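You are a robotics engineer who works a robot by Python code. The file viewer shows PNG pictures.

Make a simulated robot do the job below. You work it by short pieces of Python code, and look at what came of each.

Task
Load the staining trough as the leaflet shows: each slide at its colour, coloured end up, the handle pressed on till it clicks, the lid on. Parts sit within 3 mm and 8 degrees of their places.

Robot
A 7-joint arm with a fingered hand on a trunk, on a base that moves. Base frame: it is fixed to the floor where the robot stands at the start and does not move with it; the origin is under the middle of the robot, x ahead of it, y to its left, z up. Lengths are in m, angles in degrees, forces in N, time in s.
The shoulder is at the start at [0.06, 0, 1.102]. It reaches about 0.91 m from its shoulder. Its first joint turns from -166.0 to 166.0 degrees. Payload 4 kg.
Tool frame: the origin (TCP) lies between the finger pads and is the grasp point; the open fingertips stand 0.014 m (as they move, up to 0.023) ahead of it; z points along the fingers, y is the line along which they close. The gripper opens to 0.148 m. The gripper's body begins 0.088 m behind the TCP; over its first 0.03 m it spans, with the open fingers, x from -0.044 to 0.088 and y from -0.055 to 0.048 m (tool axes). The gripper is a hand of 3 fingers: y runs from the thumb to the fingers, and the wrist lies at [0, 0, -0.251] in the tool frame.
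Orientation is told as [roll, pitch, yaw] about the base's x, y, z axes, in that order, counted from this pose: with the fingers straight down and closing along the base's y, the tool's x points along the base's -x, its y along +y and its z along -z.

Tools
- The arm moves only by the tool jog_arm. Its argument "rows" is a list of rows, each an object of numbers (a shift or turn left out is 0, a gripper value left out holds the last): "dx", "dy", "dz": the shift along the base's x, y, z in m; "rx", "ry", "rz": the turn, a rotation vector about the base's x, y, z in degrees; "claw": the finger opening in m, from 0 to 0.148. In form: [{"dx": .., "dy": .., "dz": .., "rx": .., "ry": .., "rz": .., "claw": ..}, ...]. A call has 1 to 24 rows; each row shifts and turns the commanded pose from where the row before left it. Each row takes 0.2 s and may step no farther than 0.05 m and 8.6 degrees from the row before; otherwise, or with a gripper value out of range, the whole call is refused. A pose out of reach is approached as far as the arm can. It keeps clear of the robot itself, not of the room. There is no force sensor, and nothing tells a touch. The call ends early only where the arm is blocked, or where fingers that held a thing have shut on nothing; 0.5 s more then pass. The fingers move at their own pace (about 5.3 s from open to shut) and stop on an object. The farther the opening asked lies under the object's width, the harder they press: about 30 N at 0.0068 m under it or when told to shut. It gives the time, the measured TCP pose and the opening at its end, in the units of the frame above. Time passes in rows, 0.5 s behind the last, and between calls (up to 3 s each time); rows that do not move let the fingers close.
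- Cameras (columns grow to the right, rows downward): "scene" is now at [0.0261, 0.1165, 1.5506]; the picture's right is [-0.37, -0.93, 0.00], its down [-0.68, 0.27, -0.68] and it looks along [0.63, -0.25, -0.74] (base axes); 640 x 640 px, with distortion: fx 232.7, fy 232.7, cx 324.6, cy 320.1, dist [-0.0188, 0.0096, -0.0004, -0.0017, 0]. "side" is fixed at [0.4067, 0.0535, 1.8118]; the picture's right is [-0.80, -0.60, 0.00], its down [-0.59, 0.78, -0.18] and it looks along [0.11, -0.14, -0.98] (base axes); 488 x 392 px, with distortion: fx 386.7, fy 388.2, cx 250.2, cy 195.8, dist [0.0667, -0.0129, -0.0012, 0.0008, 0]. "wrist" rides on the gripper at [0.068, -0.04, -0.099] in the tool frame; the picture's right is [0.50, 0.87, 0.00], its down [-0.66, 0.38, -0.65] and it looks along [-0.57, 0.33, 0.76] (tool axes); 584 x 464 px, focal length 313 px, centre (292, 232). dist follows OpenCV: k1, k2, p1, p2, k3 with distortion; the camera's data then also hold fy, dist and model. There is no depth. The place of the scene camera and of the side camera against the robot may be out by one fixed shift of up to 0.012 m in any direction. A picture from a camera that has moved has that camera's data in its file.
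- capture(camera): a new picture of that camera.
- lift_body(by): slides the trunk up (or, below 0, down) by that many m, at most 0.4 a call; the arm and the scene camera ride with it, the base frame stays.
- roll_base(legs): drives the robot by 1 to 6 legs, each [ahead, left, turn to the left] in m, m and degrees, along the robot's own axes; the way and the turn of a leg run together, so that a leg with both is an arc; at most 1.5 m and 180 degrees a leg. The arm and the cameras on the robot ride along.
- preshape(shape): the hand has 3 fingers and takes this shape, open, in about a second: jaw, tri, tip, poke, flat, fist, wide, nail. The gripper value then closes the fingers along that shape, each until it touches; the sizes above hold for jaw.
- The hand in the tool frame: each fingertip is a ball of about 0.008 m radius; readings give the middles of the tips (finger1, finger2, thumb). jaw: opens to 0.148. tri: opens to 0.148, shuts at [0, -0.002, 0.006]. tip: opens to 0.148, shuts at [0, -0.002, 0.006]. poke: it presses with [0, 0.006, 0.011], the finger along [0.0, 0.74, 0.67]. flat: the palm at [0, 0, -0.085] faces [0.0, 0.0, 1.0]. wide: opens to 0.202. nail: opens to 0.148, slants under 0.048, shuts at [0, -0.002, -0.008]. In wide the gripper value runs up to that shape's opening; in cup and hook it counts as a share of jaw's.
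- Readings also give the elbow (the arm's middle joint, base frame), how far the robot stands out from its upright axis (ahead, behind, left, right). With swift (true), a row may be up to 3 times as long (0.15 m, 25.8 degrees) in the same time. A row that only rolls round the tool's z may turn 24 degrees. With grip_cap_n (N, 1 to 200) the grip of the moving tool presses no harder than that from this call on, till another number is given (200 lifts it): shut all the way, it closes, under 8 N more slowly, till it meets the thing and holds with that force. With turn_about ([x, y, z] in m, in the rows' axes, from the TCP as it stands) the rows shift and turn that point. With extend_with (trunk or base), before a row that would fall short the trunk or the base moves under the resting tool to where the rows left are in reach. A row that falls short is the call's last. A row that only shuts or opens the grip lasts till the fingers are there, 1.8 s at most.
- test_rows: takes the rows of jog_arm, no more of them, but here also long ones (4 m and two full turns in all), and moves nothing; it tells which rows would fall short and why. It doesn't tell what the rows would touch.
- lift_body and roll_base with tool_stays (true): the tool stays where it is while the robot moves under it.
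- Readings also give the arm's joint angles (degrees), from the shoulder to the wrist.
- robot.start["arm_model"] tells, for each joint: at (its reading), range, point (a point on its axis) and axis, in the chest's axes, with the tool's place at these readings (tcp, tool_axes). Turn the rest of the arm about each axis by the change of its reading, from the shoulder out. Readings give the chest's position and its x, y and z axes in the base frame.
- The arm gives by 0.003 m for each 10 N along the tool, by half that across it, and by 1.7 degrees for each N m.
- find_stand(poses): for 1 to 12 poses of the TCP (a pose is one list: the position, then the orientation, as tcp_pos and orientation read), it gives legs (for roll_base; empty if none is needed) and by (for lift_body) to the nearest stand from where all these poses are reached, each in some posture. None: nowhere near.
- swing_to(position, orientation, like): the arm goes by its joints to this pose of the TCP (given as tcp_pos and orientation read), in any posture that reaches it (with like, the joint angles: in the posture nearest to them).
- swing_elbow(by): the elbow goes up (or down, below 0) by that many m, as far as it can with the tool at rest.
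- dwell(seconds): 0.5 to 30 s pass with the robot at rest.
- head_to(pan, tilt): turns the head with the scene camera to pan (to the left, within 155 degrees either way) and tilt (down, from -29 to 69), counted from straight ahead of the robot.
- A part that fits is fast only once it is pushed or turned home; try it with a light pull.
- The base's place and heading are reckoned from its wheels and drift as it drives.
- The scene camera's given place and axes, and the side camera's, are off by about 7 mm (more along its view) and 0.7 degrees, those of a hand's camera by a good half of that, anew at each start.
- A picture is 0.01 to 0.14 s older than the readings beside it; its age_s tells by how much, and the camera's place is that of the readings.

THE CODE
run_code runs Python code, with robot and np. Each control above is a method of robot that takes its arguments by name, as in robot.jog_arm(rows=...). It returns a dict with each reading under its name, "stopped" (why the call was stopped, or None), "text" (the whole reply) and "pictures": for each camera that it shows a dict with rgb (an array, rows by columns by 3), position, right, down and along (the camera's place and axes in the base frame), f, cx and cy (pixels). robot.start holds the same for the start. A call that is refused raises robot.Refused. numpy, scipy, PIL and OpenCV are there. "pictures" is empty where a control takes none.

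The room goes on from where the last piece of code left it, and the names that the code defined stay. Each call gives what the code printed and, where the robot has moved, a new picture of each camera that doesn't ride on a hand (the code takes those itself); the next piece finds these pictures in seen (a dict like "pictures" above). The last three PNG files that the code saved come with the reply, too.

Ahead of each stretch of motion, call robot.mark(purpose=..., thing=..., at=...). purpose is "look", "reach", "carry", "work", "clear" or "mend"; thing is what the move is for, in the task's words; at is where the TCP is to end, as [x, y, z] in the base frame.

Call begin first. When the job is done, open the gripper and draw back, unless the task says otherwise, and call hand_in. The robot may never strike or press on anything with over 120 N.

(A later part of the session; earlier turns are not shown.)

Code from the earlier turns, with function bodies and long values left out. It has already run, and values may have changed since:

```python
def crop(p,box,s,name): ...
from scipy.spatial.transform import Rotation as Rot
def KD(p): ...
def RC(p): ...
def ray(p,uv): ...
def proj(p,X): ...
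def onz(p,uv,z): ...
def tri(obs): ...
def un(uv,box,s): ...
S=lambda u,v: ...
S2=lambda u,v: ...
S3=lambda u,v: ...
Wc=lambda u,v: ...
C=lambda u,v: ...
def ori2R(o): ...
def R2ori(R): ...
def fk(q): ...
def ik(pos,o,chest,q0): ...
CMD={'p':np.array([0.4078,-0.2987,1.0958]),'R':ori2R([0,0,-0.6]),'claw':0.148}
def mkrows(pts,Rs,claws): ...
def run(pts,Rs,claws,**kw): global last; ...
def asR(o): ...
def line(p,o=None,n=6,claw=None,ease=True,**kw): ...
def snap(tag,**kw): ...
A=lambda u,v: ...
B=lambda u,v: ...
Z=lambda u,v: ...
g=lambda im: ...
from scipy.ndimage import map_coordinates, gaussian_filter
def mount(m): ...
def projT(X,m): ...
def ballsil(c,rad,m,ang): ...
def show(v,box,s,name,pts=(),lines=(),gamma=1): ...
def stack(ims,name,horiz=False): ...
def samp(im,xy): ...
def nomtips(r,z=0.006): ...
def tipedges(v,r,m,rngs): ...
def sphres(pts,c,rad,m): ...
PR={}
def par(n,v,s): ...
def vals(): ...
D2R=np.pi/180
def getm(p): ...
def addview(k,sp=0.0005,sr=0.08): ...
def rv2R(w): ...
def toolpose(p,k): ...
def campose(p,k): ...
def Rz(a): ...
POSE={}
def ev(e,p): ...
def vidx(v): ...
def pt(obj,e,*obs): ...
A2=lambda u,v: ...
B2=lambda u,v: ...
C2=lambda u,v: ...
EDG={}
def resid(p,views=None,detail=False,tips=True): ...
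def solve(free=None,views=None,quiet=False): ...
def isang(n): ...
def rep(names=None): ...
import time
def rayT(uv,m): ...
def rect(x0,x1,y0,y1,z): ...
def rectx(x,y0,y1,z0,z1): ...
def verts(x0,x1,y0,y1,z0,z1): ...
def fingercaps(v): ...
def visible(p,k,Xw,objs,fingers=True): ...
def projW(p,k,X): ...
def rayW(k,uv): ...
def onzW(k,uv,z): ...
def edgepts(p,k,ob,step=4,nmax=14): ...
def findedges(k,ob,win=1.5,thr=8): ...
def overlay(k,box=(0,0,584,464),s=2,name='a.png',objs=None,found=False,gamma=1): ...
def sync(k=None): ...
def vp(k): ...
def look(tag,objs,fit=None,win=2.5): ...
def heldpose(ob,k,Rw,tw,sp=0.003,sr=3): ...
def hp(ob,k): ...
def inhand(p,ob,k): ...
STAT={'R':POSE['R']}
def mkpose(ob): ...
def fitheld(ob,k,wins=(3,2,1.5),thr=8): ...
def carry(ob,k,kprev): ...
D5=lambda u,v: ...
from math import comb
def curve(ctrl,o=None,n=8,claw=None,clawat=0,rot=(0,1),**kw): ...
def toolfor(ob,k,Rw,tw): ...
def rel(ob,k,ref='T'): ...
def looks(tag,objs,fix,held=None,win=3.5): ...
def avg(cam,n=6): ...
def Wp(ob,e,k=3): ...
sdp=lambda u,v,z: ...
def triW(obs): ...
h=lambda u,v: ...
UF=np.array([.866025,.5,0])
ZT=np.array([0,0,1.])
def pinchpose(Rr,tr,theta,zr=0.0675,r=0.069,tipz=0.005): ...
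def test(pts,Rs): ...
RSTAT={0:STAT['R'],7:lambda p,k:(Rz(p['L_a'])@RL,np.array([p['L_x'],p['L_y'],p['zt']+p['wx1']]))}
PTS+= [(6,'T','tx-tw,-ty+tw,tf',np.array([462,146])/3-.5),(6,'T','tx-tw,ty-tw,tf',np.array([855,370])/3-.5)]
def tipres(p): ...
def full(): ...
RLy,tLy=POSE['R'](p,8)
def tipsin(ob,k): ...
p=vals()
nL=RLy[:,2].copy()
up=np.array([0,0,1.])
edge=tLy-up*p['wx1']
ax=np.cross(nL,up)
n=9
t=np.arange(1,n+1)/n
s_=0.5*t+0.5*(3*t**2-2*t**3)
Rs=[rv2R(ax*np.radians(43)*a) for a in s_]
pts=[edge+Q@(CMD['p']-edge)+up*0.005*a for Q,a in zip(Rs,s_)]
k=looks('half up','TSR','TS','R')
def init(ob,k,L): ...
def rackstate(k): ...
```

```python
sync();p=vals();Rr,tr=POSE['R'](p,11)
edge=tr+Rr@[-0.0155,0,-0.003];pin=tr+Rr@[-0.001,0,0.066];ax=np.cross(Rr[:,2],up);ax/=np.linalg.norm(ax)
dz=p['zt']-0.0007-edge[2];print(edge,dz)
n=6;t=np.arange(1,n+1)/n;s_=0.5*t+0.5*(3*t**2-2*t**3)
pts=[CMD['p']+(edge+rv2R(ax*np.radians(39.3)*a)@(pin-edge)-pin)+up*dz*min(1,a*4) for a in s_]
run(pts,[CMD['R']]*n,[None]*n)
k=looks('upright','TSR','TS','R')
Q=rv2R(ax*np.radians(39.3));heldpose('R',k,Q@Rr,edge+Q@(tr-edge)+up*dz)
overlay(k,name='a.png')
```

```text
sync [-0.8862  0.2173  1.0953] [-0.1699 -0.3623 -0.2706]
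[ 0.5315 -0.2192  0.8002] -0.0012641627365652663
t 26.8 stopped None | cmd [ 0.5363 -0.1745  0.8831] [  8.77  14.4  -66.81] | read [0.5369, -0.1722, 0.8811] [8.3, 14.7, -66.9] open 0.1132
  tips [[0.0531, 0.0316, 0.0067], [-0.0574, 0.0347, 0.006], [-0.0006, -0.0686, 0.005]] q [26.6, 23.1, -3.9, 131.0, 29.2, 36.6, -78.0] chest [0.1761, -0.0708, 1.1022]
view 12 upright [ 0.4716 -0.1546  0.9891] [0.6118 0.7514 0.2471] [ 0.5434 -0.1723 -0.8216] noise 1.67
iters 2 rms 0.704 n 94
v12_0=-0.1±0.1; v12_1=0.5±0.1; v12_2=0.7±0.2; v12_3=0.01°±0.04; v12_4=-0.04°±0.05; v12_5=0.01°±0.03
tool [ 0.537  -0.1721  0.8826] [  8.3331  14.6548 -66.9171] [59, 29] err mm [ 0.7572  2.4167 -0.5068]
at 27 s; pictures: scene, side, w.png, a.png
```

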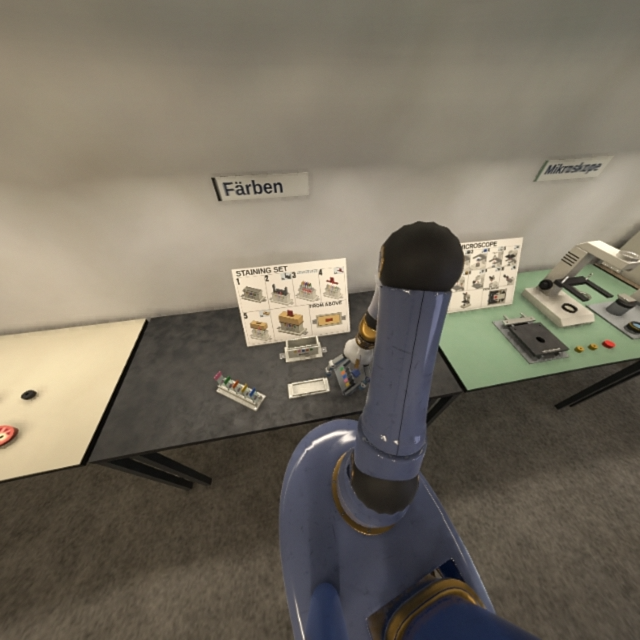

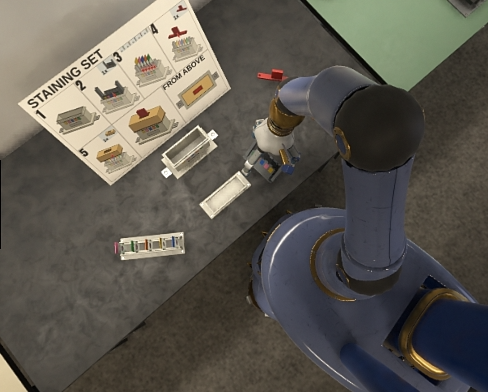

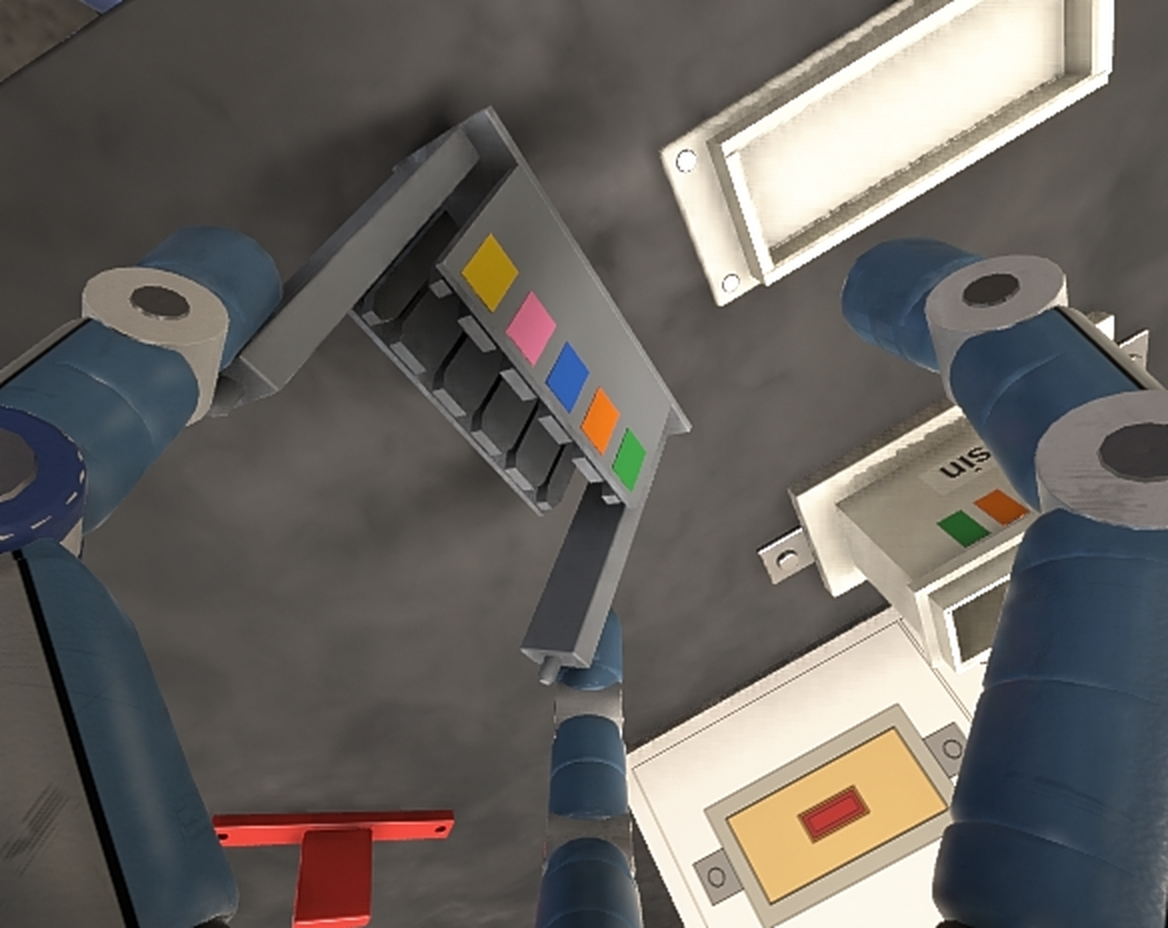

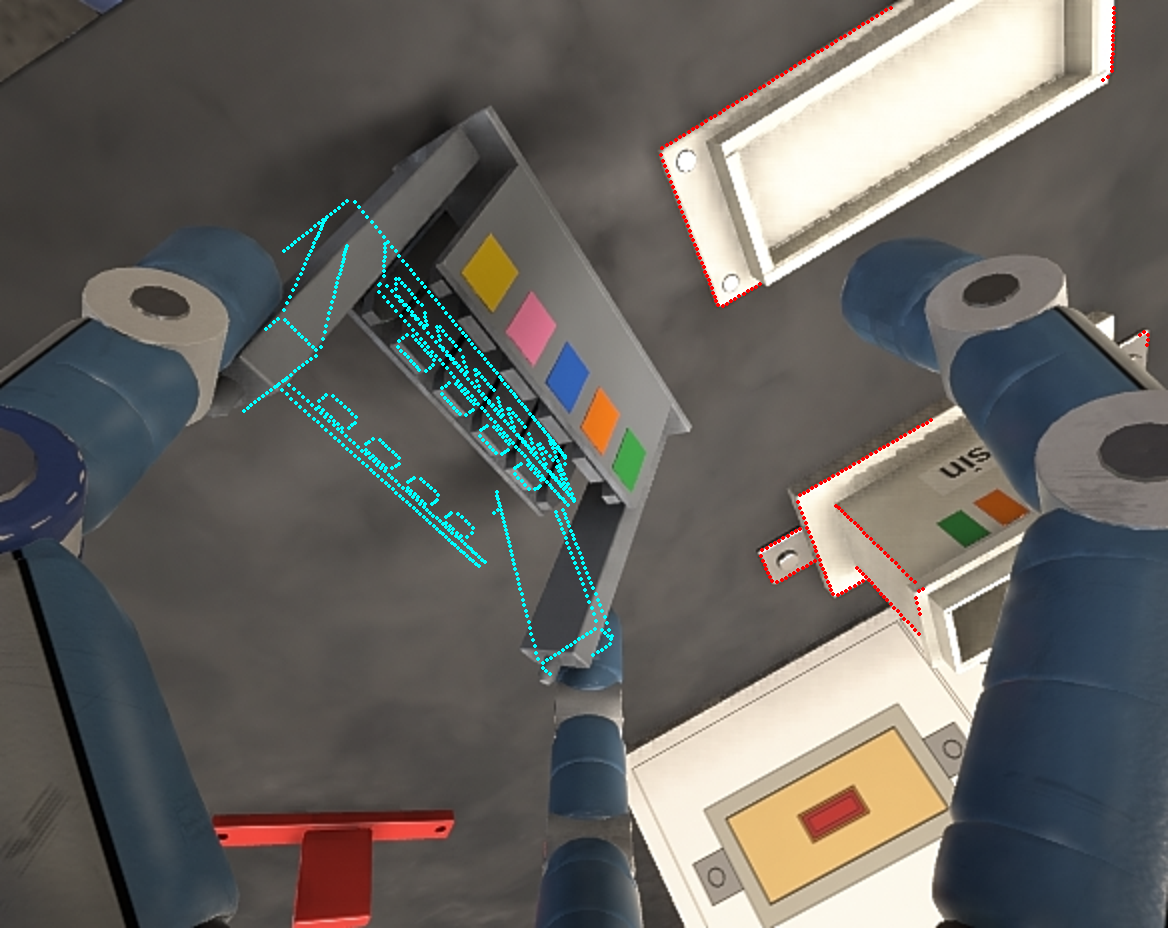

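```python
carry('R',12,11);fitheld('R',12,(1.5,1.2));rackstate(12)
print('stand frame top',triW([(8,h(571,129)),(9,h(700,79)),(11,h(893,24)),(12,h(720,143))]))
sync();p=vals();Rr,tr=POSE['R'](p,12)
pin=tr+Rr@[-0.001,0,0.066];ax=np.cross(Rr[:,2],up);angle=np.arcsin(np.linalg.norm(ax));ax/=np.linalg.norm(ax)
pin2=pin+nL*0.015;pin2[2]=p['zt']+0.066+0.0035;print(pin,pin2)
n=8;t=np.arange(1,n+1)/n;s_=0.5*t+0.5*(3*t**2-2*t**3)
Qs=[rv2R(ax*angle*a) for a in s_]
pts=[pin+(pin2-pin)*a+up*0.005*np.sin(np.pi*a)+Q@(CMD['p']-pin) for Q,a in zip(Qs,s_)]
run(pts,[Q@CMD['R'] for Q in Qs],[None]*n)
k=looks('upright','TSR','TS','R');fitheld('R',k,(2,1.2));rackstate(k);tipsin('R',k)
overlay(k,name='a.png')
```

```text
iters 2 rms 1.008 n 455
hR12_0=0.0±0.0; hR12_1=0.0±0.0; hR12_2=-0.1±0.0; hR12_3=0.05°±0.03; hR12_4=-0.02°±0.04; hR12_5=0.02°±0.03
R world [ 0.5389 -0.1601  0.8171] [  0.4225 -39.2769  82.6223] 361
tilt from upright 39.3 corner heights [np.float64(7.1), np.float64(6.5), np.float64(28.4), np.float64(27.8)]
stand frame top (array([ 0.5372, -0.0996,  0.8119]), [[0.8, 1.1], [-0.9, -1.6], [0.2, -0.1], [-0.1, 0.4]])
sync [ 0.7572  2.4167 -0.5068] [0.0637 0.4892 0.0009]
[ 0.5339 -0.2024  0.8676] [ 0.5319 -0.2173  0.8692]
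t 28.9 stopped None | cmd [ 0.5353 -0.1844  0.8615] [-11.18 -19.62 -66.02] | read [0.5334, -0.1855, 0.8611] [-11.1, -19.6, -66.1] open 0.1133
  tips [[0.0531, 0.0316, 0.0067], [-0.0574, 0.0347, 0.006], [-0.0006, -0.0686, 0.005]] q [-31.9, 31.3, -38.7, 137.0, -10.4, 19.1, -15.4] chest [0.176, -0.0709, 1.1022]
view 13 upright [ 0.4776 -0.1028  0.9367] [ 0.6091  0.7235 -0.3251] [ 0.486  -0.6644 -0.5678] noise 5.19
iters 1 rms 0.784 n 16
v13_0=-0.0±0.2; v13_1=0.7±0.1; v13_2=-0.1±0.5; v13_3=0.02°±0.08; v13_4=0.00°±0.08; v13_5=-0.02°±0.07
tool [ 0.5346 -0.1849  0.861 ] [-11.0902 -19.6049 -66.1315] [0, 10] err mm [-0.7679 -0.5845 -0.545 ]
iters 5 rms 1.455 n 262
hR13_0=0.6±0.0; hR13_1=0.6±0.0; hR13_2=-0.9±0.1; hR13_3=0.25°±0.05; hR13_4=0.42°±0.06; hR13_5=0.51°±0.04
R world [ 0.5312 -0.2154  0.803 ] [ 0.1327 -0.2969 82.0622] 246
tilt from upright 0.3 corner heights [np.float64(3.4), np.float64(3.1), np.float64(3.6), np.float64(3.3)]
tips in R [[85.4, -0.2, 27.8], [-1.2, -57.7, 65.5], [-3.1, 60.2, 65.8]]
at 29 s; pictures: scene, side, w.png, a.png
```

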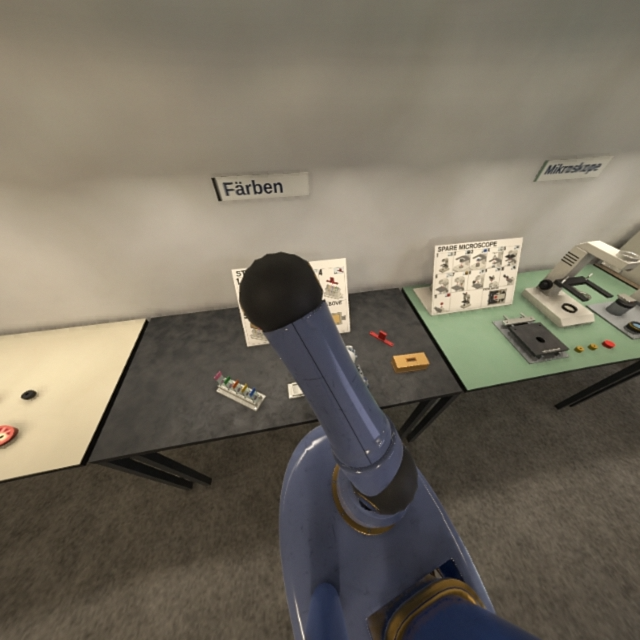

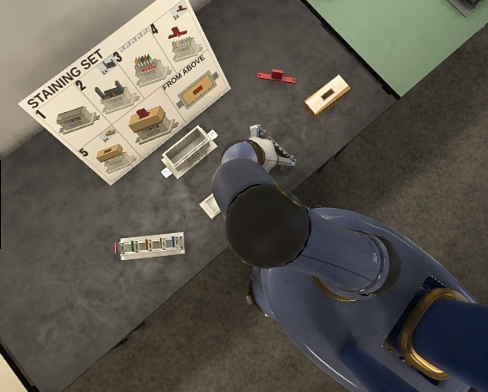

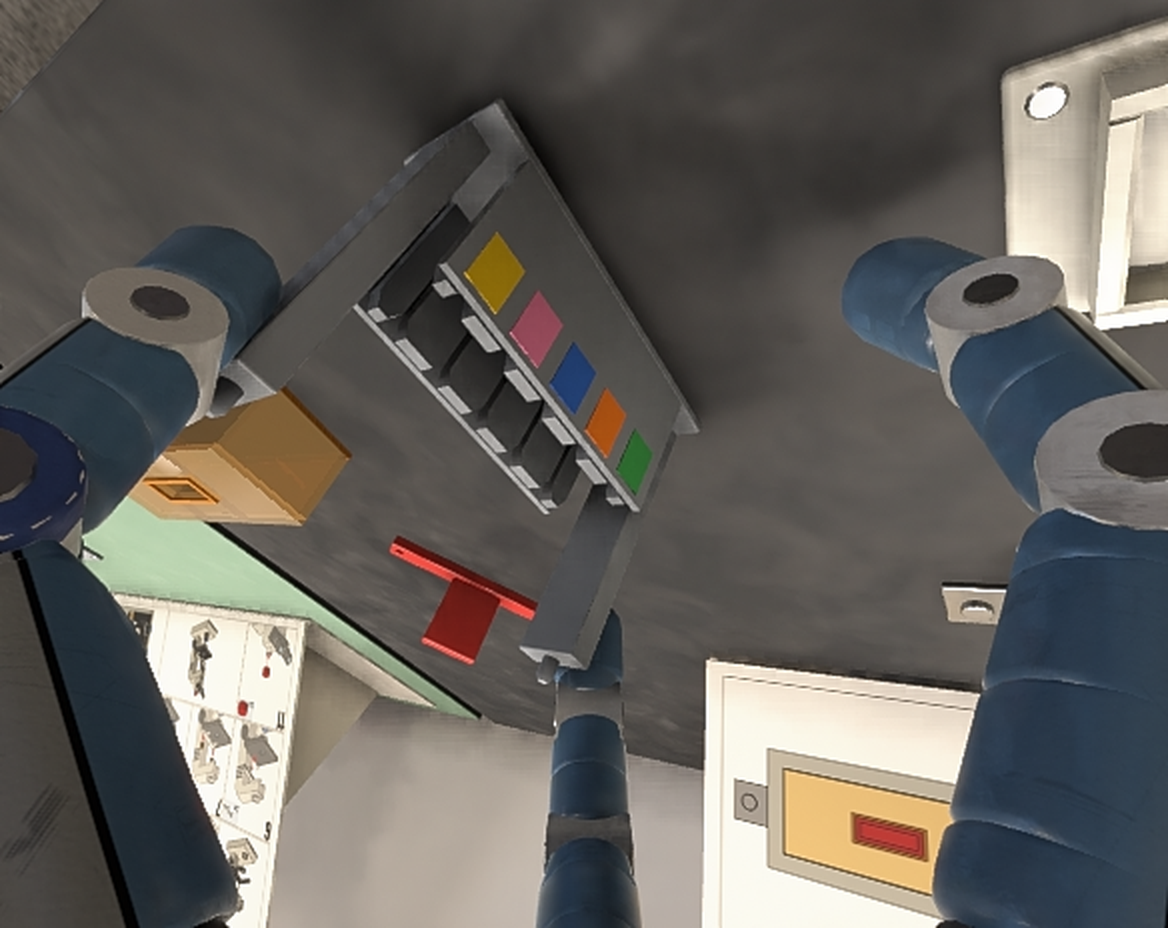

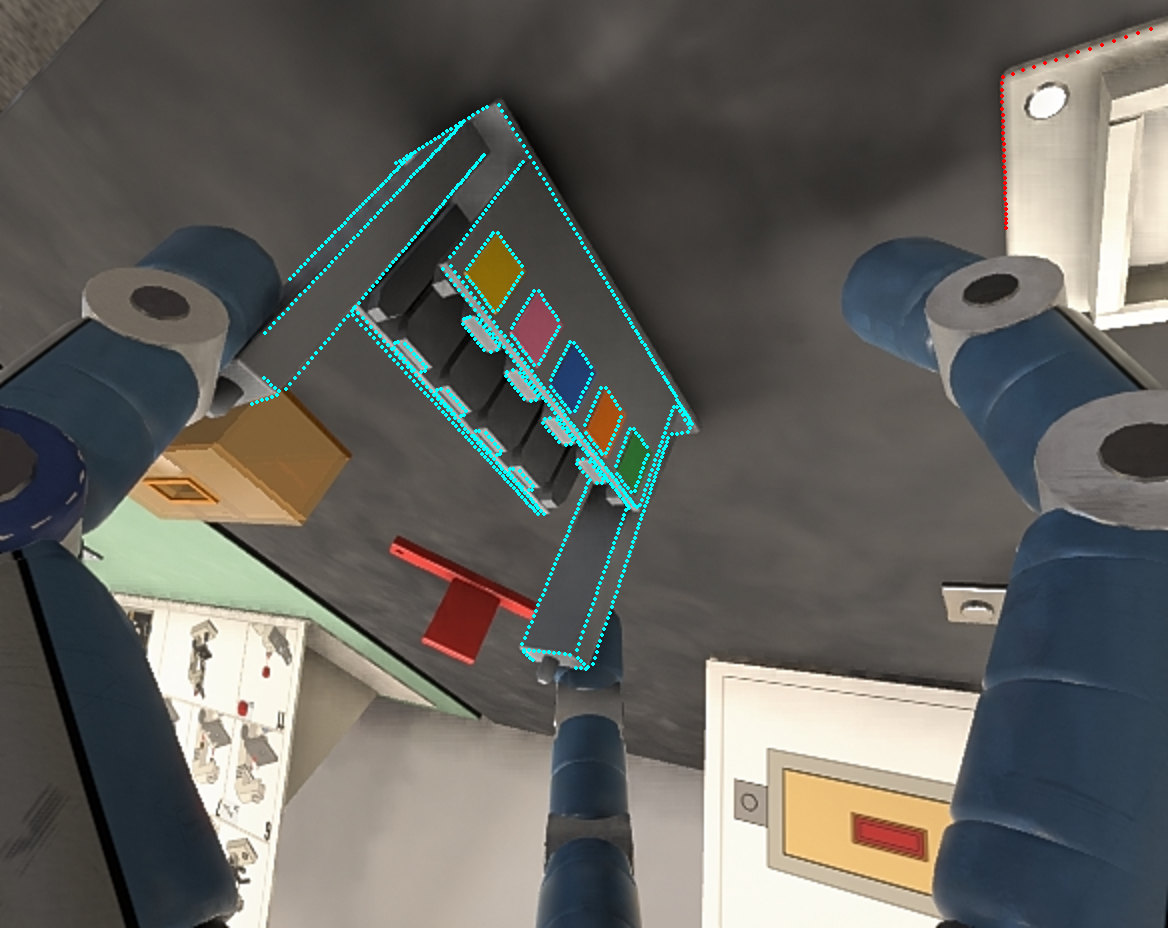

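```python
init('R',13,[('wx1,fy,0',h(501,99)),('wx1,-fy,0',h(701,430)),('px,-py1,ph',h(585,668)),('px,py0,ph',h(273,394)),('wx1,wy,wh',h(446,262)),('-px,-py0,ph',h(519,648)),('-wx1,wy,wh',h(355,309))]);fitheld('R',13,(1.5,1.2));tipsin('R',13);rackstate(13)
sync();p=vals();Rr,tr=POSE['R'](p,13)
yaw=np.arctan2(-Rr[0,1],Rr[1,1]);RU=Rz(yaw);tU=np.r_[tr[:2],p['zt']+0.0015]
dz=tU[2]-tr[2];print('lower',dz)
pts=[CMD['p']+up*dz]*5;Rs=[CMD['R']]*5;cl=[None,0.136,None,None,None]
G,RG=pinchpose(RU,tU,111,zr=0.0685,r=0.068,tipz=0.0055)
pT=-UF*0.034+ZT*0.0055;a0=pts[-1]+CMD['R']@pT;a1=G+RG@pT;w=Rot.from_matrix(RG@CMD['R'].T).as_rotvec()
n=8;t=np.arange(1,n+1)/n
for a in 0.5*t+0.5*(3*t**2-2*t**3):
    R=rv2R(w*a)@CMD['R'];Rs.append(R);pts.append(a0+(a1-a0)*a-R@pT);cl.append(None)
run(pts,Rs,cl)
for n_,v,sg in [('U_x',tU[0],.004),('U_y',tU[1],.004),('U_a',yaw,.03),('U_z',0.002,.002)]: par(n_,v,sg)
RSTAT[14]=lambda p,k:(Rz(p['U_a']),np.array([p['U_x'],p['U_y'],p['zt']+p['U_z']]))
k=looks('regrip','TSR','TS')
for w in (3,2,1.3): findedges(k,'R',w);solve(['U_x','U_y','U_a','U_z'],[k])
rep(['U_x','U_y','U_a','U_z']);tipsin('R',k)
overlay(k,name='a.png')
```

```text
iters 7 rms 1.391 n 30
iters 3 rms 0.975 n 357
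hR13_0=0.3±0.0; hR13_1=0.3±0.0; hR13_2=0.1±0.0; hR13_3=0.46°±0.04; hR13_4=0.02°±0.04; hR13_5=0.09°±0.03
R world [ 0.532  -0.2134  0.8024] [-0.1839 -3.0273 82.8112] 341
tips in R [[84.5, -0.9, 24.4], [-0.9, -57.4, 65.9], [-1.2, 60.5, 66.9]]
tilt from upright 3.0 corner heights [np.float64(1.7), np.float64(2.0), np.float64(3.5), np.float64(3.8)]
sync [-0.7679 -0.5845 -0.545 ] [ 0.0422 -0.0692 -0.0778]
lower -0.001244272000772484
t 32.8 stopped None | cmd [ 0.5358 -0.1839  0.887 ] [ 10.86  18.08 -65.46] | read [0.5334, -0.1871, 0.89] [11.2, 18.2, -65.1] open 0.1344
  tips [[0.0659, 0.0383, 0.0062], [-0.0664, 0.0384, 0.0053], [-0.0004, -0.0756, 0.0048]] q [36.8, 24.2, 2.2, 128.8, 28.0, 40.6, -81.9] chest [0.176, -0.0711, 1.1022]
view 14 regrip [ 0.4666 -0.1774  0.9951] [0.5932 0.7406 0.3155] [ 0.5621 -0.1007 -0.8208] noise 3.85
iters 2 rms 0.787 n 113
v14_0=0.1±0.1; v14_1=1.4±0.1; v14_2=-0.4±0.2; v14_3=-0.18°±0.04; v14_4=-0.05°±0.06; v14_5=-0.03°±0.03
tool [ 0.5342 -0.1854  0.889 ] [ 11.1726  17.9664 -65.1739] [78, 29] err mm [-1.584  -1.4924  2.0419]
iters 6 rms 2.19 n 293
iters 4 rms 1.717 n 268
iters 4 rms 1.315 n 241
U_x=532.1±0.0; U_y=-213.5±0.0; U_a=82.12°±0.06; U_z=1.5±0.1
tips in R [[101.4, 2.9, 109.4], [-4.7, -65.2, 69.5], [-6.8, 66.5, 69.3]]
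at 33 s; pictures: scene, side, w.png, a.png
```

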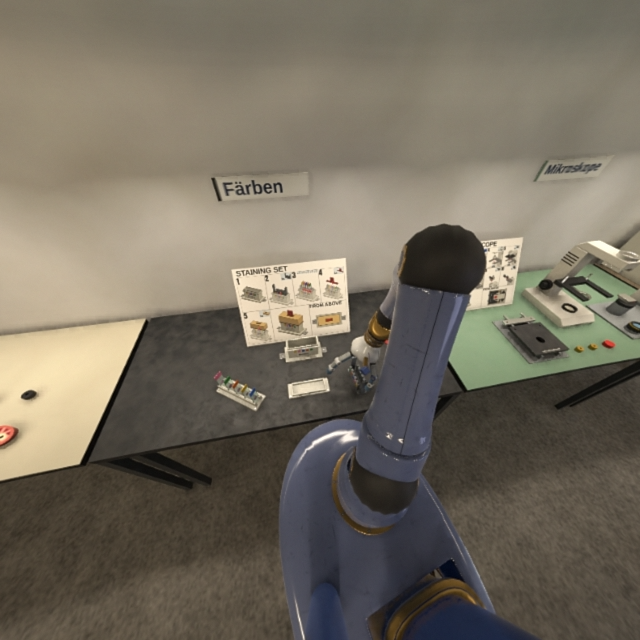

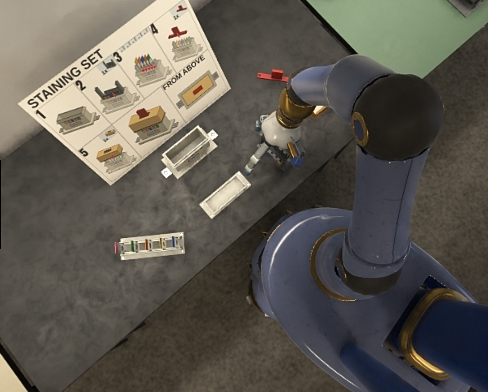

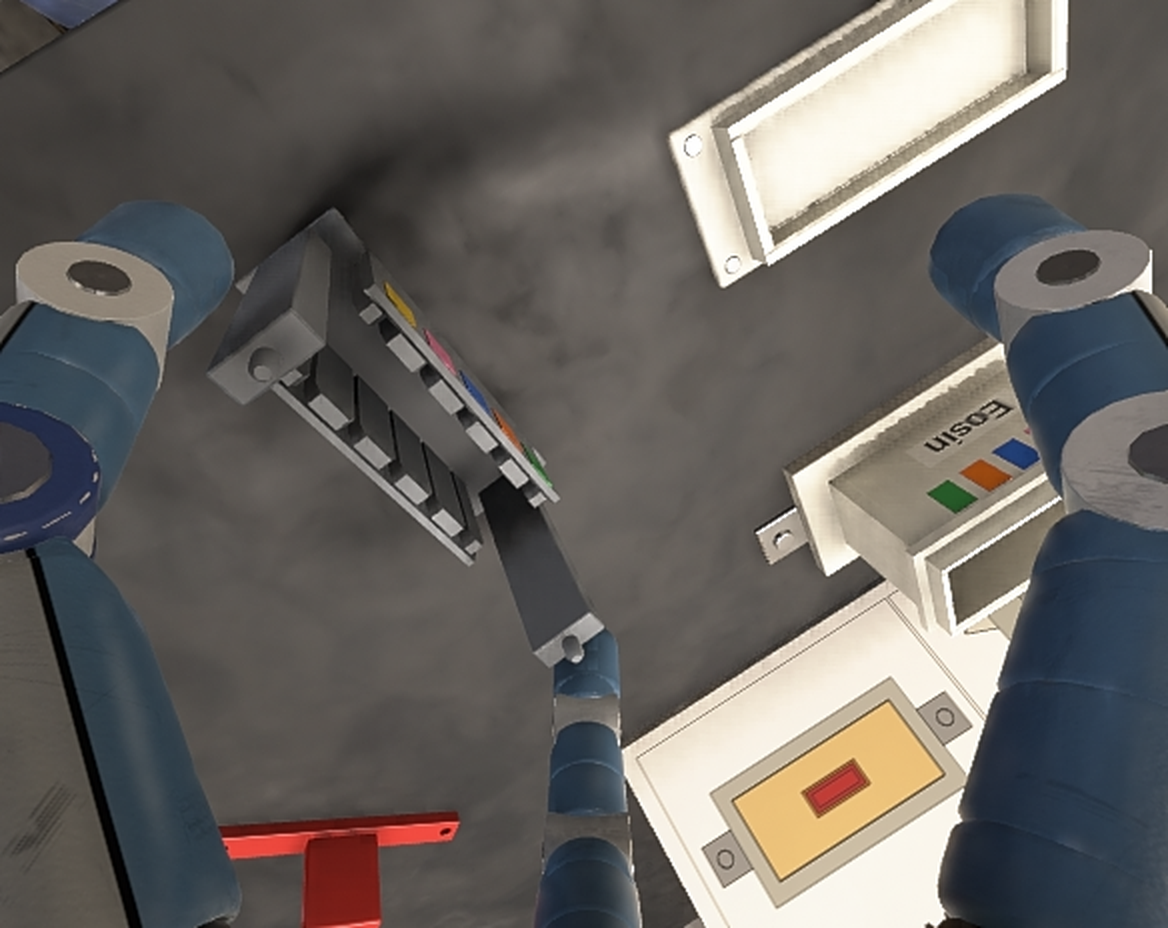

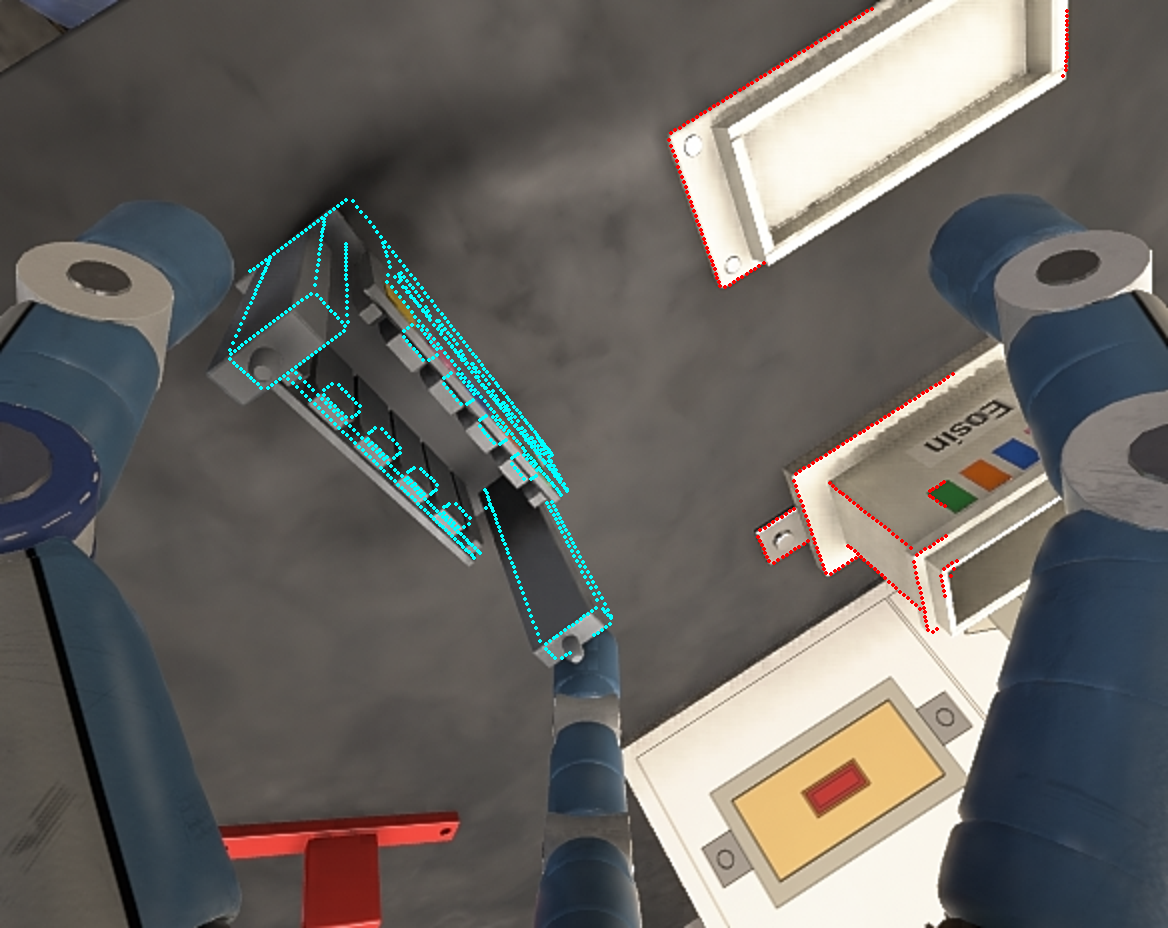

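```python
def initS(ob,k,L,names):
    n=len(PTS);EDG.pop((k,ob),None)
    for e,uv in L: PTS.append((k,ob,e,np.array(uv,float)))
    solve(names,[k]);del PTS[n:]
UN=['U_x','U_y','U_a','U_z']
initS('R',14,[('wx1,fy,0',h(335,207)),('px,py1,ph',h(292,309)),('px,py0,ph',h(325,344)),('-px,py1,ph',h(206,374)),('-px,py0,ph',h(242,405)),('px,-py1,ph',h(604,627)),('-px,-py1,ph',h(551,667)),('-px,-py0,ph',h(534,652)),('-wx1,-wy,wh',h(470,565)),('wx1,-wy,wh',h(561,499))],UN)
for w in (1.5,1.2): findedges(14,'R',w);solve(UN,[14])
rep(UN);tipsin('R',14)
overlay(14,(80,80,330,350),4,'a.png')
```

```text
iters 10 rms 0.762 n 131
iters 4 rms 1.09 n 439
iters 2 rms 1.069 n 440
U_x=531.7±0.0; U_y=-217.2±0.0; U_a=83.08°±0.02; U_z=1.6±0.1
tips in R [[105.2, 1.2, 109.4], [-2.1, -65.1, 69.4], [-1.9, 66.6, 69.2]]
at 33 s; pictures: a.png
```

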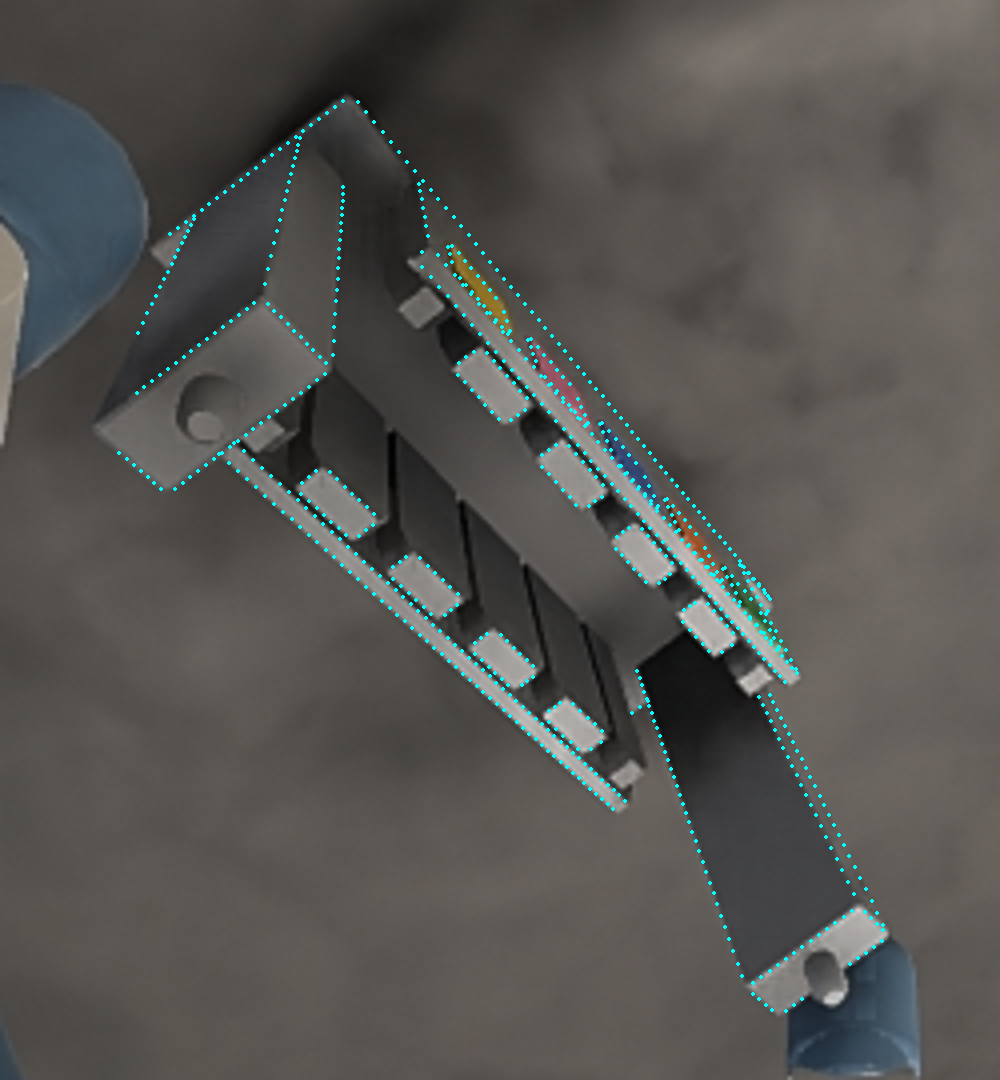

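```python
sync();p=vals();Rr,tr=POSE['R'](p,14)
a0=CMD['p']+Rr@[-0.001,0,-0.002]
run([a0]*5+[a0+up*z for z in(0.003,0.010,0.018,0.022)],[CMD['R']]*9,[0.114]+[None]*8)
k=looks('rack lifted 2','TSR','TS')
R14,t14=toolpose(vals(),14);Rk,tk=toolpose(vals(),k)
heldpose('R',k,Rr,tr+up*0.022)
def score(p,k,ob,GR):
    tot=0;n=0
    for ea,eb,u,d in edgepts(p,k,ob,step=5,nmax=10):
        gx=map_coordinates(GR[0],[u[:,1],u[:,0]],order=1);gy=map_coordinates(GR[1],[u[:,1],u[:,0]],order=1)
        tot+=np.sqrt(np.abs(-gx*d[1]+gy*d[0])).sum();n+=len(u)
    return tot/max(n,1)
def multifit(ob,k,tries=25,sp=0.0012,sr=1.5,seed=0,thr=8,names=None,sig=None):
    rs=np.random.RandomState(seed);names=names or hp(ob,k);x0=np.array([PR[n][0] for n in names]);best=None
    sig=np.array([sp]*3+[sr*D2R]*3) if sig is None else np.array(sig)
    for i in range(tries):
        c=x0 if (best is None or i%2) else best[1]
        for n,v in zip(names,c+(rs.randn(len(names))*sig if i else 0)): PR[n][0]=v
        for w in (3,2,1.2): findedges(k,ob,w,thr);solve(names,[k],quiet=True)
        r_=np.concatenate([r for t,r in resid(vals(),[k],detail=True) if t[1]==ob]+[np.zeros(0)]);sc_=np.exp(-r_**2/4).sum()
        if best is None or sc_>best[0]: best=(sc_,np.array([PR[n][0] for n in names]))
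    for n,v in zip(names,best[1]): PR[n][0]=v
    n=findedges(k,ob,1.2,thr);solve(names,[k]);R,t=POSE[ob](vals(),k);print('score',round(best[0]),'of',sum(len(e[2]) for e in edgepts(vals(),k,ob)),ob,'world',t,Rot.from_matrix(R).as_euler('xyz',degrees=True))
t0=time.time();multifit('R',k);print(time.time()-t0);rackstate(k);tipsin('R',k)
overlay(k,(80,80,330,350),4,'a.png')
```

```text
sync [-1.584  -1.4924  2.0419] [ 0.0184 -0.3137  0.1957]
t 34.9 stopped None | cmd [ 0.534  -0.1864  0.909 ] [ 11.17  17.97 -65.17] | read [0.5352, -0.1881, 0.909] [11.3, 18.0, -65.2] open 0.1137
  tips [[0.0524, 0.0307, 0.0065], [-0.0559, 0.033, 0.0054], [0.0004, -0.0704, 0.0063]] q [36.4, 21.2, 1.6, 128.2, 26.5, 43.9, -79.8] chest [0.1759, -0.0708, 1.1022]
view 15 rack lifted 2 [ 0.4666 -0.1777  1.0135] [0.5945 0.74   0.3147] [ 0.5616 -0.1019 -0.8211] noise 4.1
iters 1 rms 0.888 n 129
v15_0=-0.3±0.1; v15_1=1.4±0.1; v15_2=0.9±0.2; v15_3=-0.10°±0.04; v15_4=-0.05°±0.06; v15_5=0.05°±0.03
tool [ 0.5347 -0.1862  0.9091] [ 11.2325  17.9366 -65.1808] [93, 30] err mm [0.6576 0.1447 0.0499]
iters 1 rms 0.977 n 446
score 249 of 339 R world [ 0.5312 -0.2176  0.8243] [-0.1221  0.8877 83.7108]
8.58346152305603
tilt from upright 0.9 corner heights [np.float64(24.8), np.float64(25.0), np.float64(24.3), np.float64(24.5)]
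tips in R [[88.9, -1.3, 101.9], [1.9, -56.4, 68.5], [1.0, 61.3, 66.1]]
at 35 s; pictures: scene, side, w.png, a.png
```

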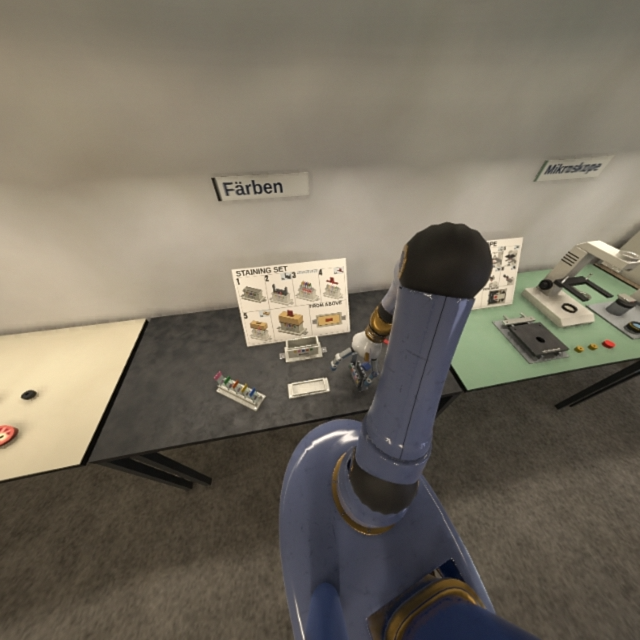

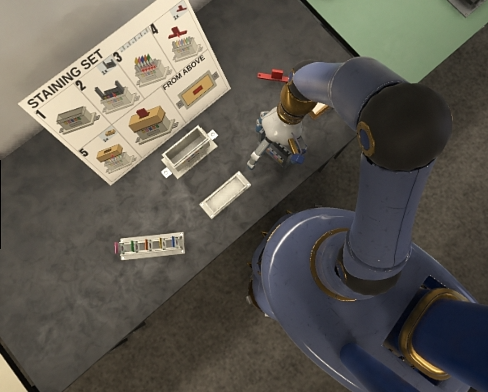

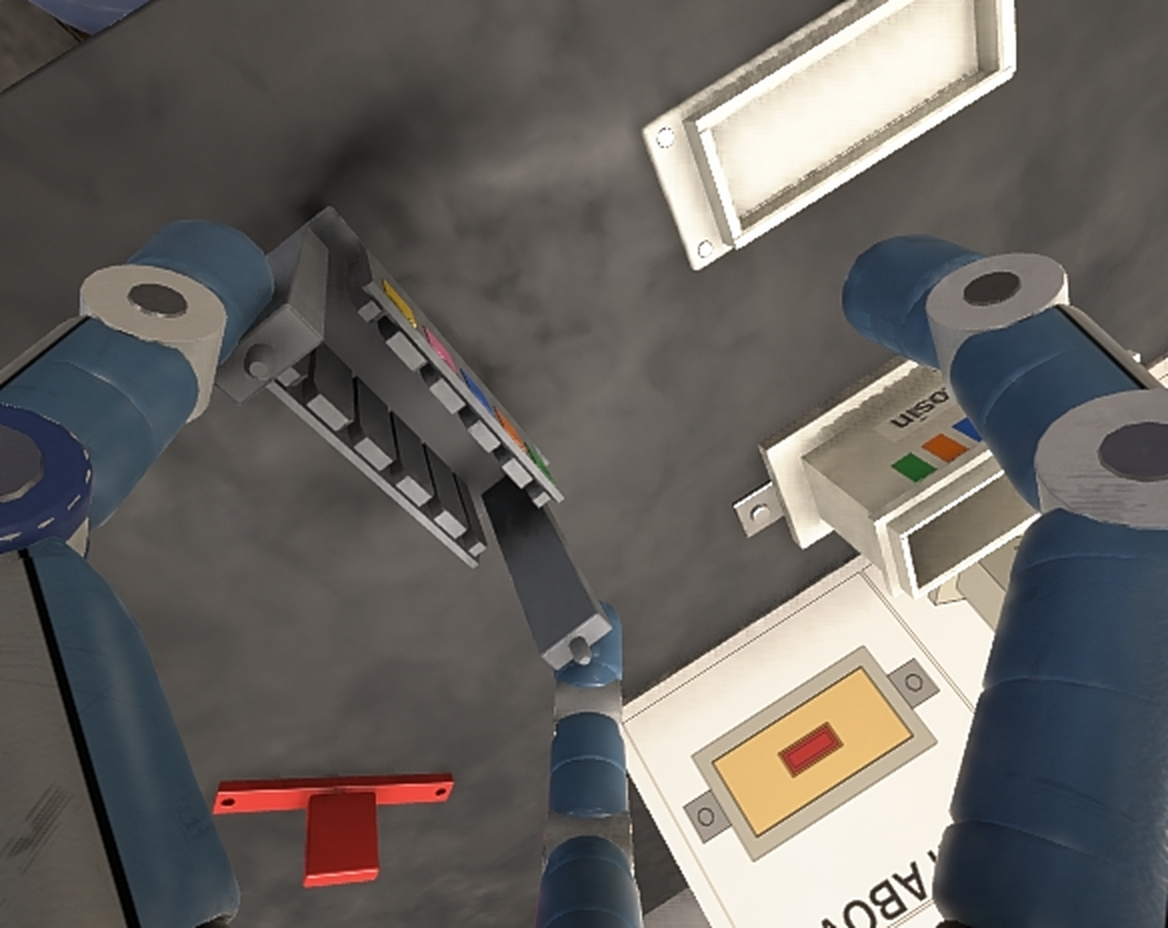

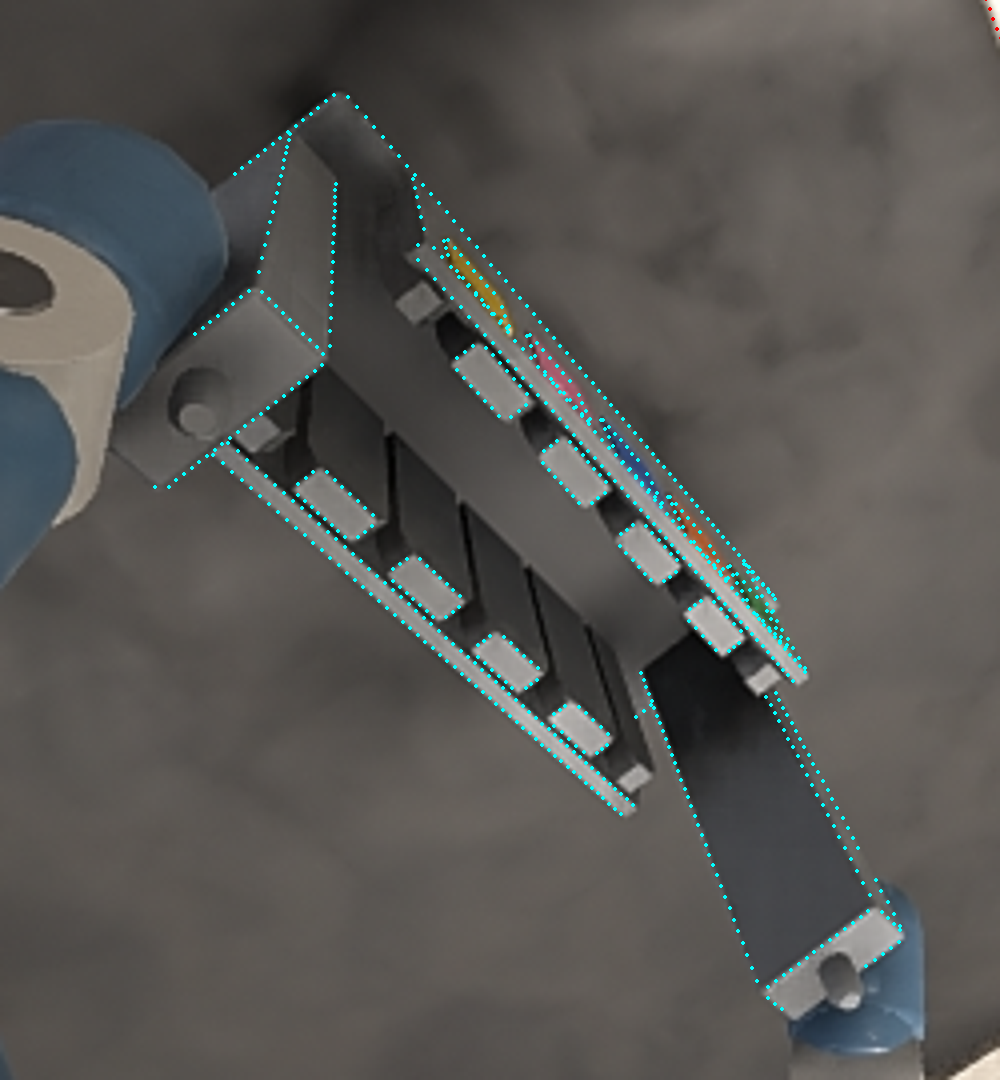

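```python
def curve(ctrl,o=None,n=8,claw=None,clawat=0,rot=(0,1),about=np.zeros(3),go=True,lin=0.4,**kw):
    Pn=np.array([CMD['p']+CMD['R']@about]+[np.array(c,float) for c in ctrl]);d=len(Pn)-1;R1=asR(o);w=Rot.from_matrix(R1@CMD['R'].T).as_rotvec()
    t=np.arange(1,n+1)/n;s=lin*t+(1-lin)*(3*t**2-2*t**3)
    Rs=[rv2R(w*np.clip((a-rot[0])/(rot[1]-rot[0]),0,1))@CMD['R'] for a in s]
    pts=[sum(comb(d,i)*a**i*(1-a)**(d-i)*Pn[i] for i in range(d+1))-R@about for a,R in zip(s,Rs)]
    cl=[None]*n;cl[clawat]=claw
    return run(pts,Rs,cl,**kw) if go else (pts,Rs,cl)
sync();p=vals();Rt,tt=POSE['T'](p,15);Rr,tr=POSE['R'](p,15);Rh,th_=inhand(p,'R',15)
goal=tt+[0,0,p['th']+0.014];G,RG=toolfor('R',15,Rt,goal)
robot.mark(purpose='carry',thing='slide rack',at=(G-[0,0,0.072]).tolist())
curve([tr+[0.02,0.0,0.07],goal+[-0.05,-0.02,0.03],goal],RG,n=17,about=th_,lin=0.25)
k=looks('rack over trough','TSR','T','R');multifit('R',k,tries=8);rel('R',k)
overlay(k,(80,50,360,350),4,'a.png')
```

```text
sync [0.6576 0.1447 0.0499] [-0.0032 -0.0643 -0.0255]
t 38.8 stopped None | cmd [ 0.747  -0.0867  0.9681] [  11.61   18.76 -160.96] | read [0.7476, -0.0859, 0.9659] [11.5, 19.0, -161.2] open 0.1141
  tips [[0.0537, 0.0306, 0.0069], [-0.0559, 0.033, 0.0054], [0.0004, -0.0704, 0.0063]] q [-20.9, 24.2, -23.5, 111.8, 10.4, 24.5, 64.9] chest [0.176, -0.0709, 1.1022]
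view 16 rack over trough [ 0.7638 -0.0212  1.0725] [ 0.6672 -0.6692  0.327 ] [-0.1449 -0.5473 -0.8243] noise 1.1
iters 4 rms 1.727 n 79
v16_0=1.7±0.1; v16_1=0.4±0.1; v16_2=0.3±0.2; v16_3=0.32°±0.05; v16_4=-0.20°±0.05; v16_5=0.05°±0.04
tool [ 0.7501 -0.0864  0.9662] [  11.2468   19.3595 -161.228 ] [73] err mm [ 3.0939  0.3152 -1.8305]
iters 3 rms 1.125 n 396
score 257 of 337 R world [ 0.7213 -0.0793  0.8807] [  0.4262  -0.7388 -12.2705]
R in T mm [ 3.5596  1.6616 81.0681] deg [ 0.4262 -0.7388 -0.0849]
at 39 s; pictures: scene, side, w.png, a.png
```

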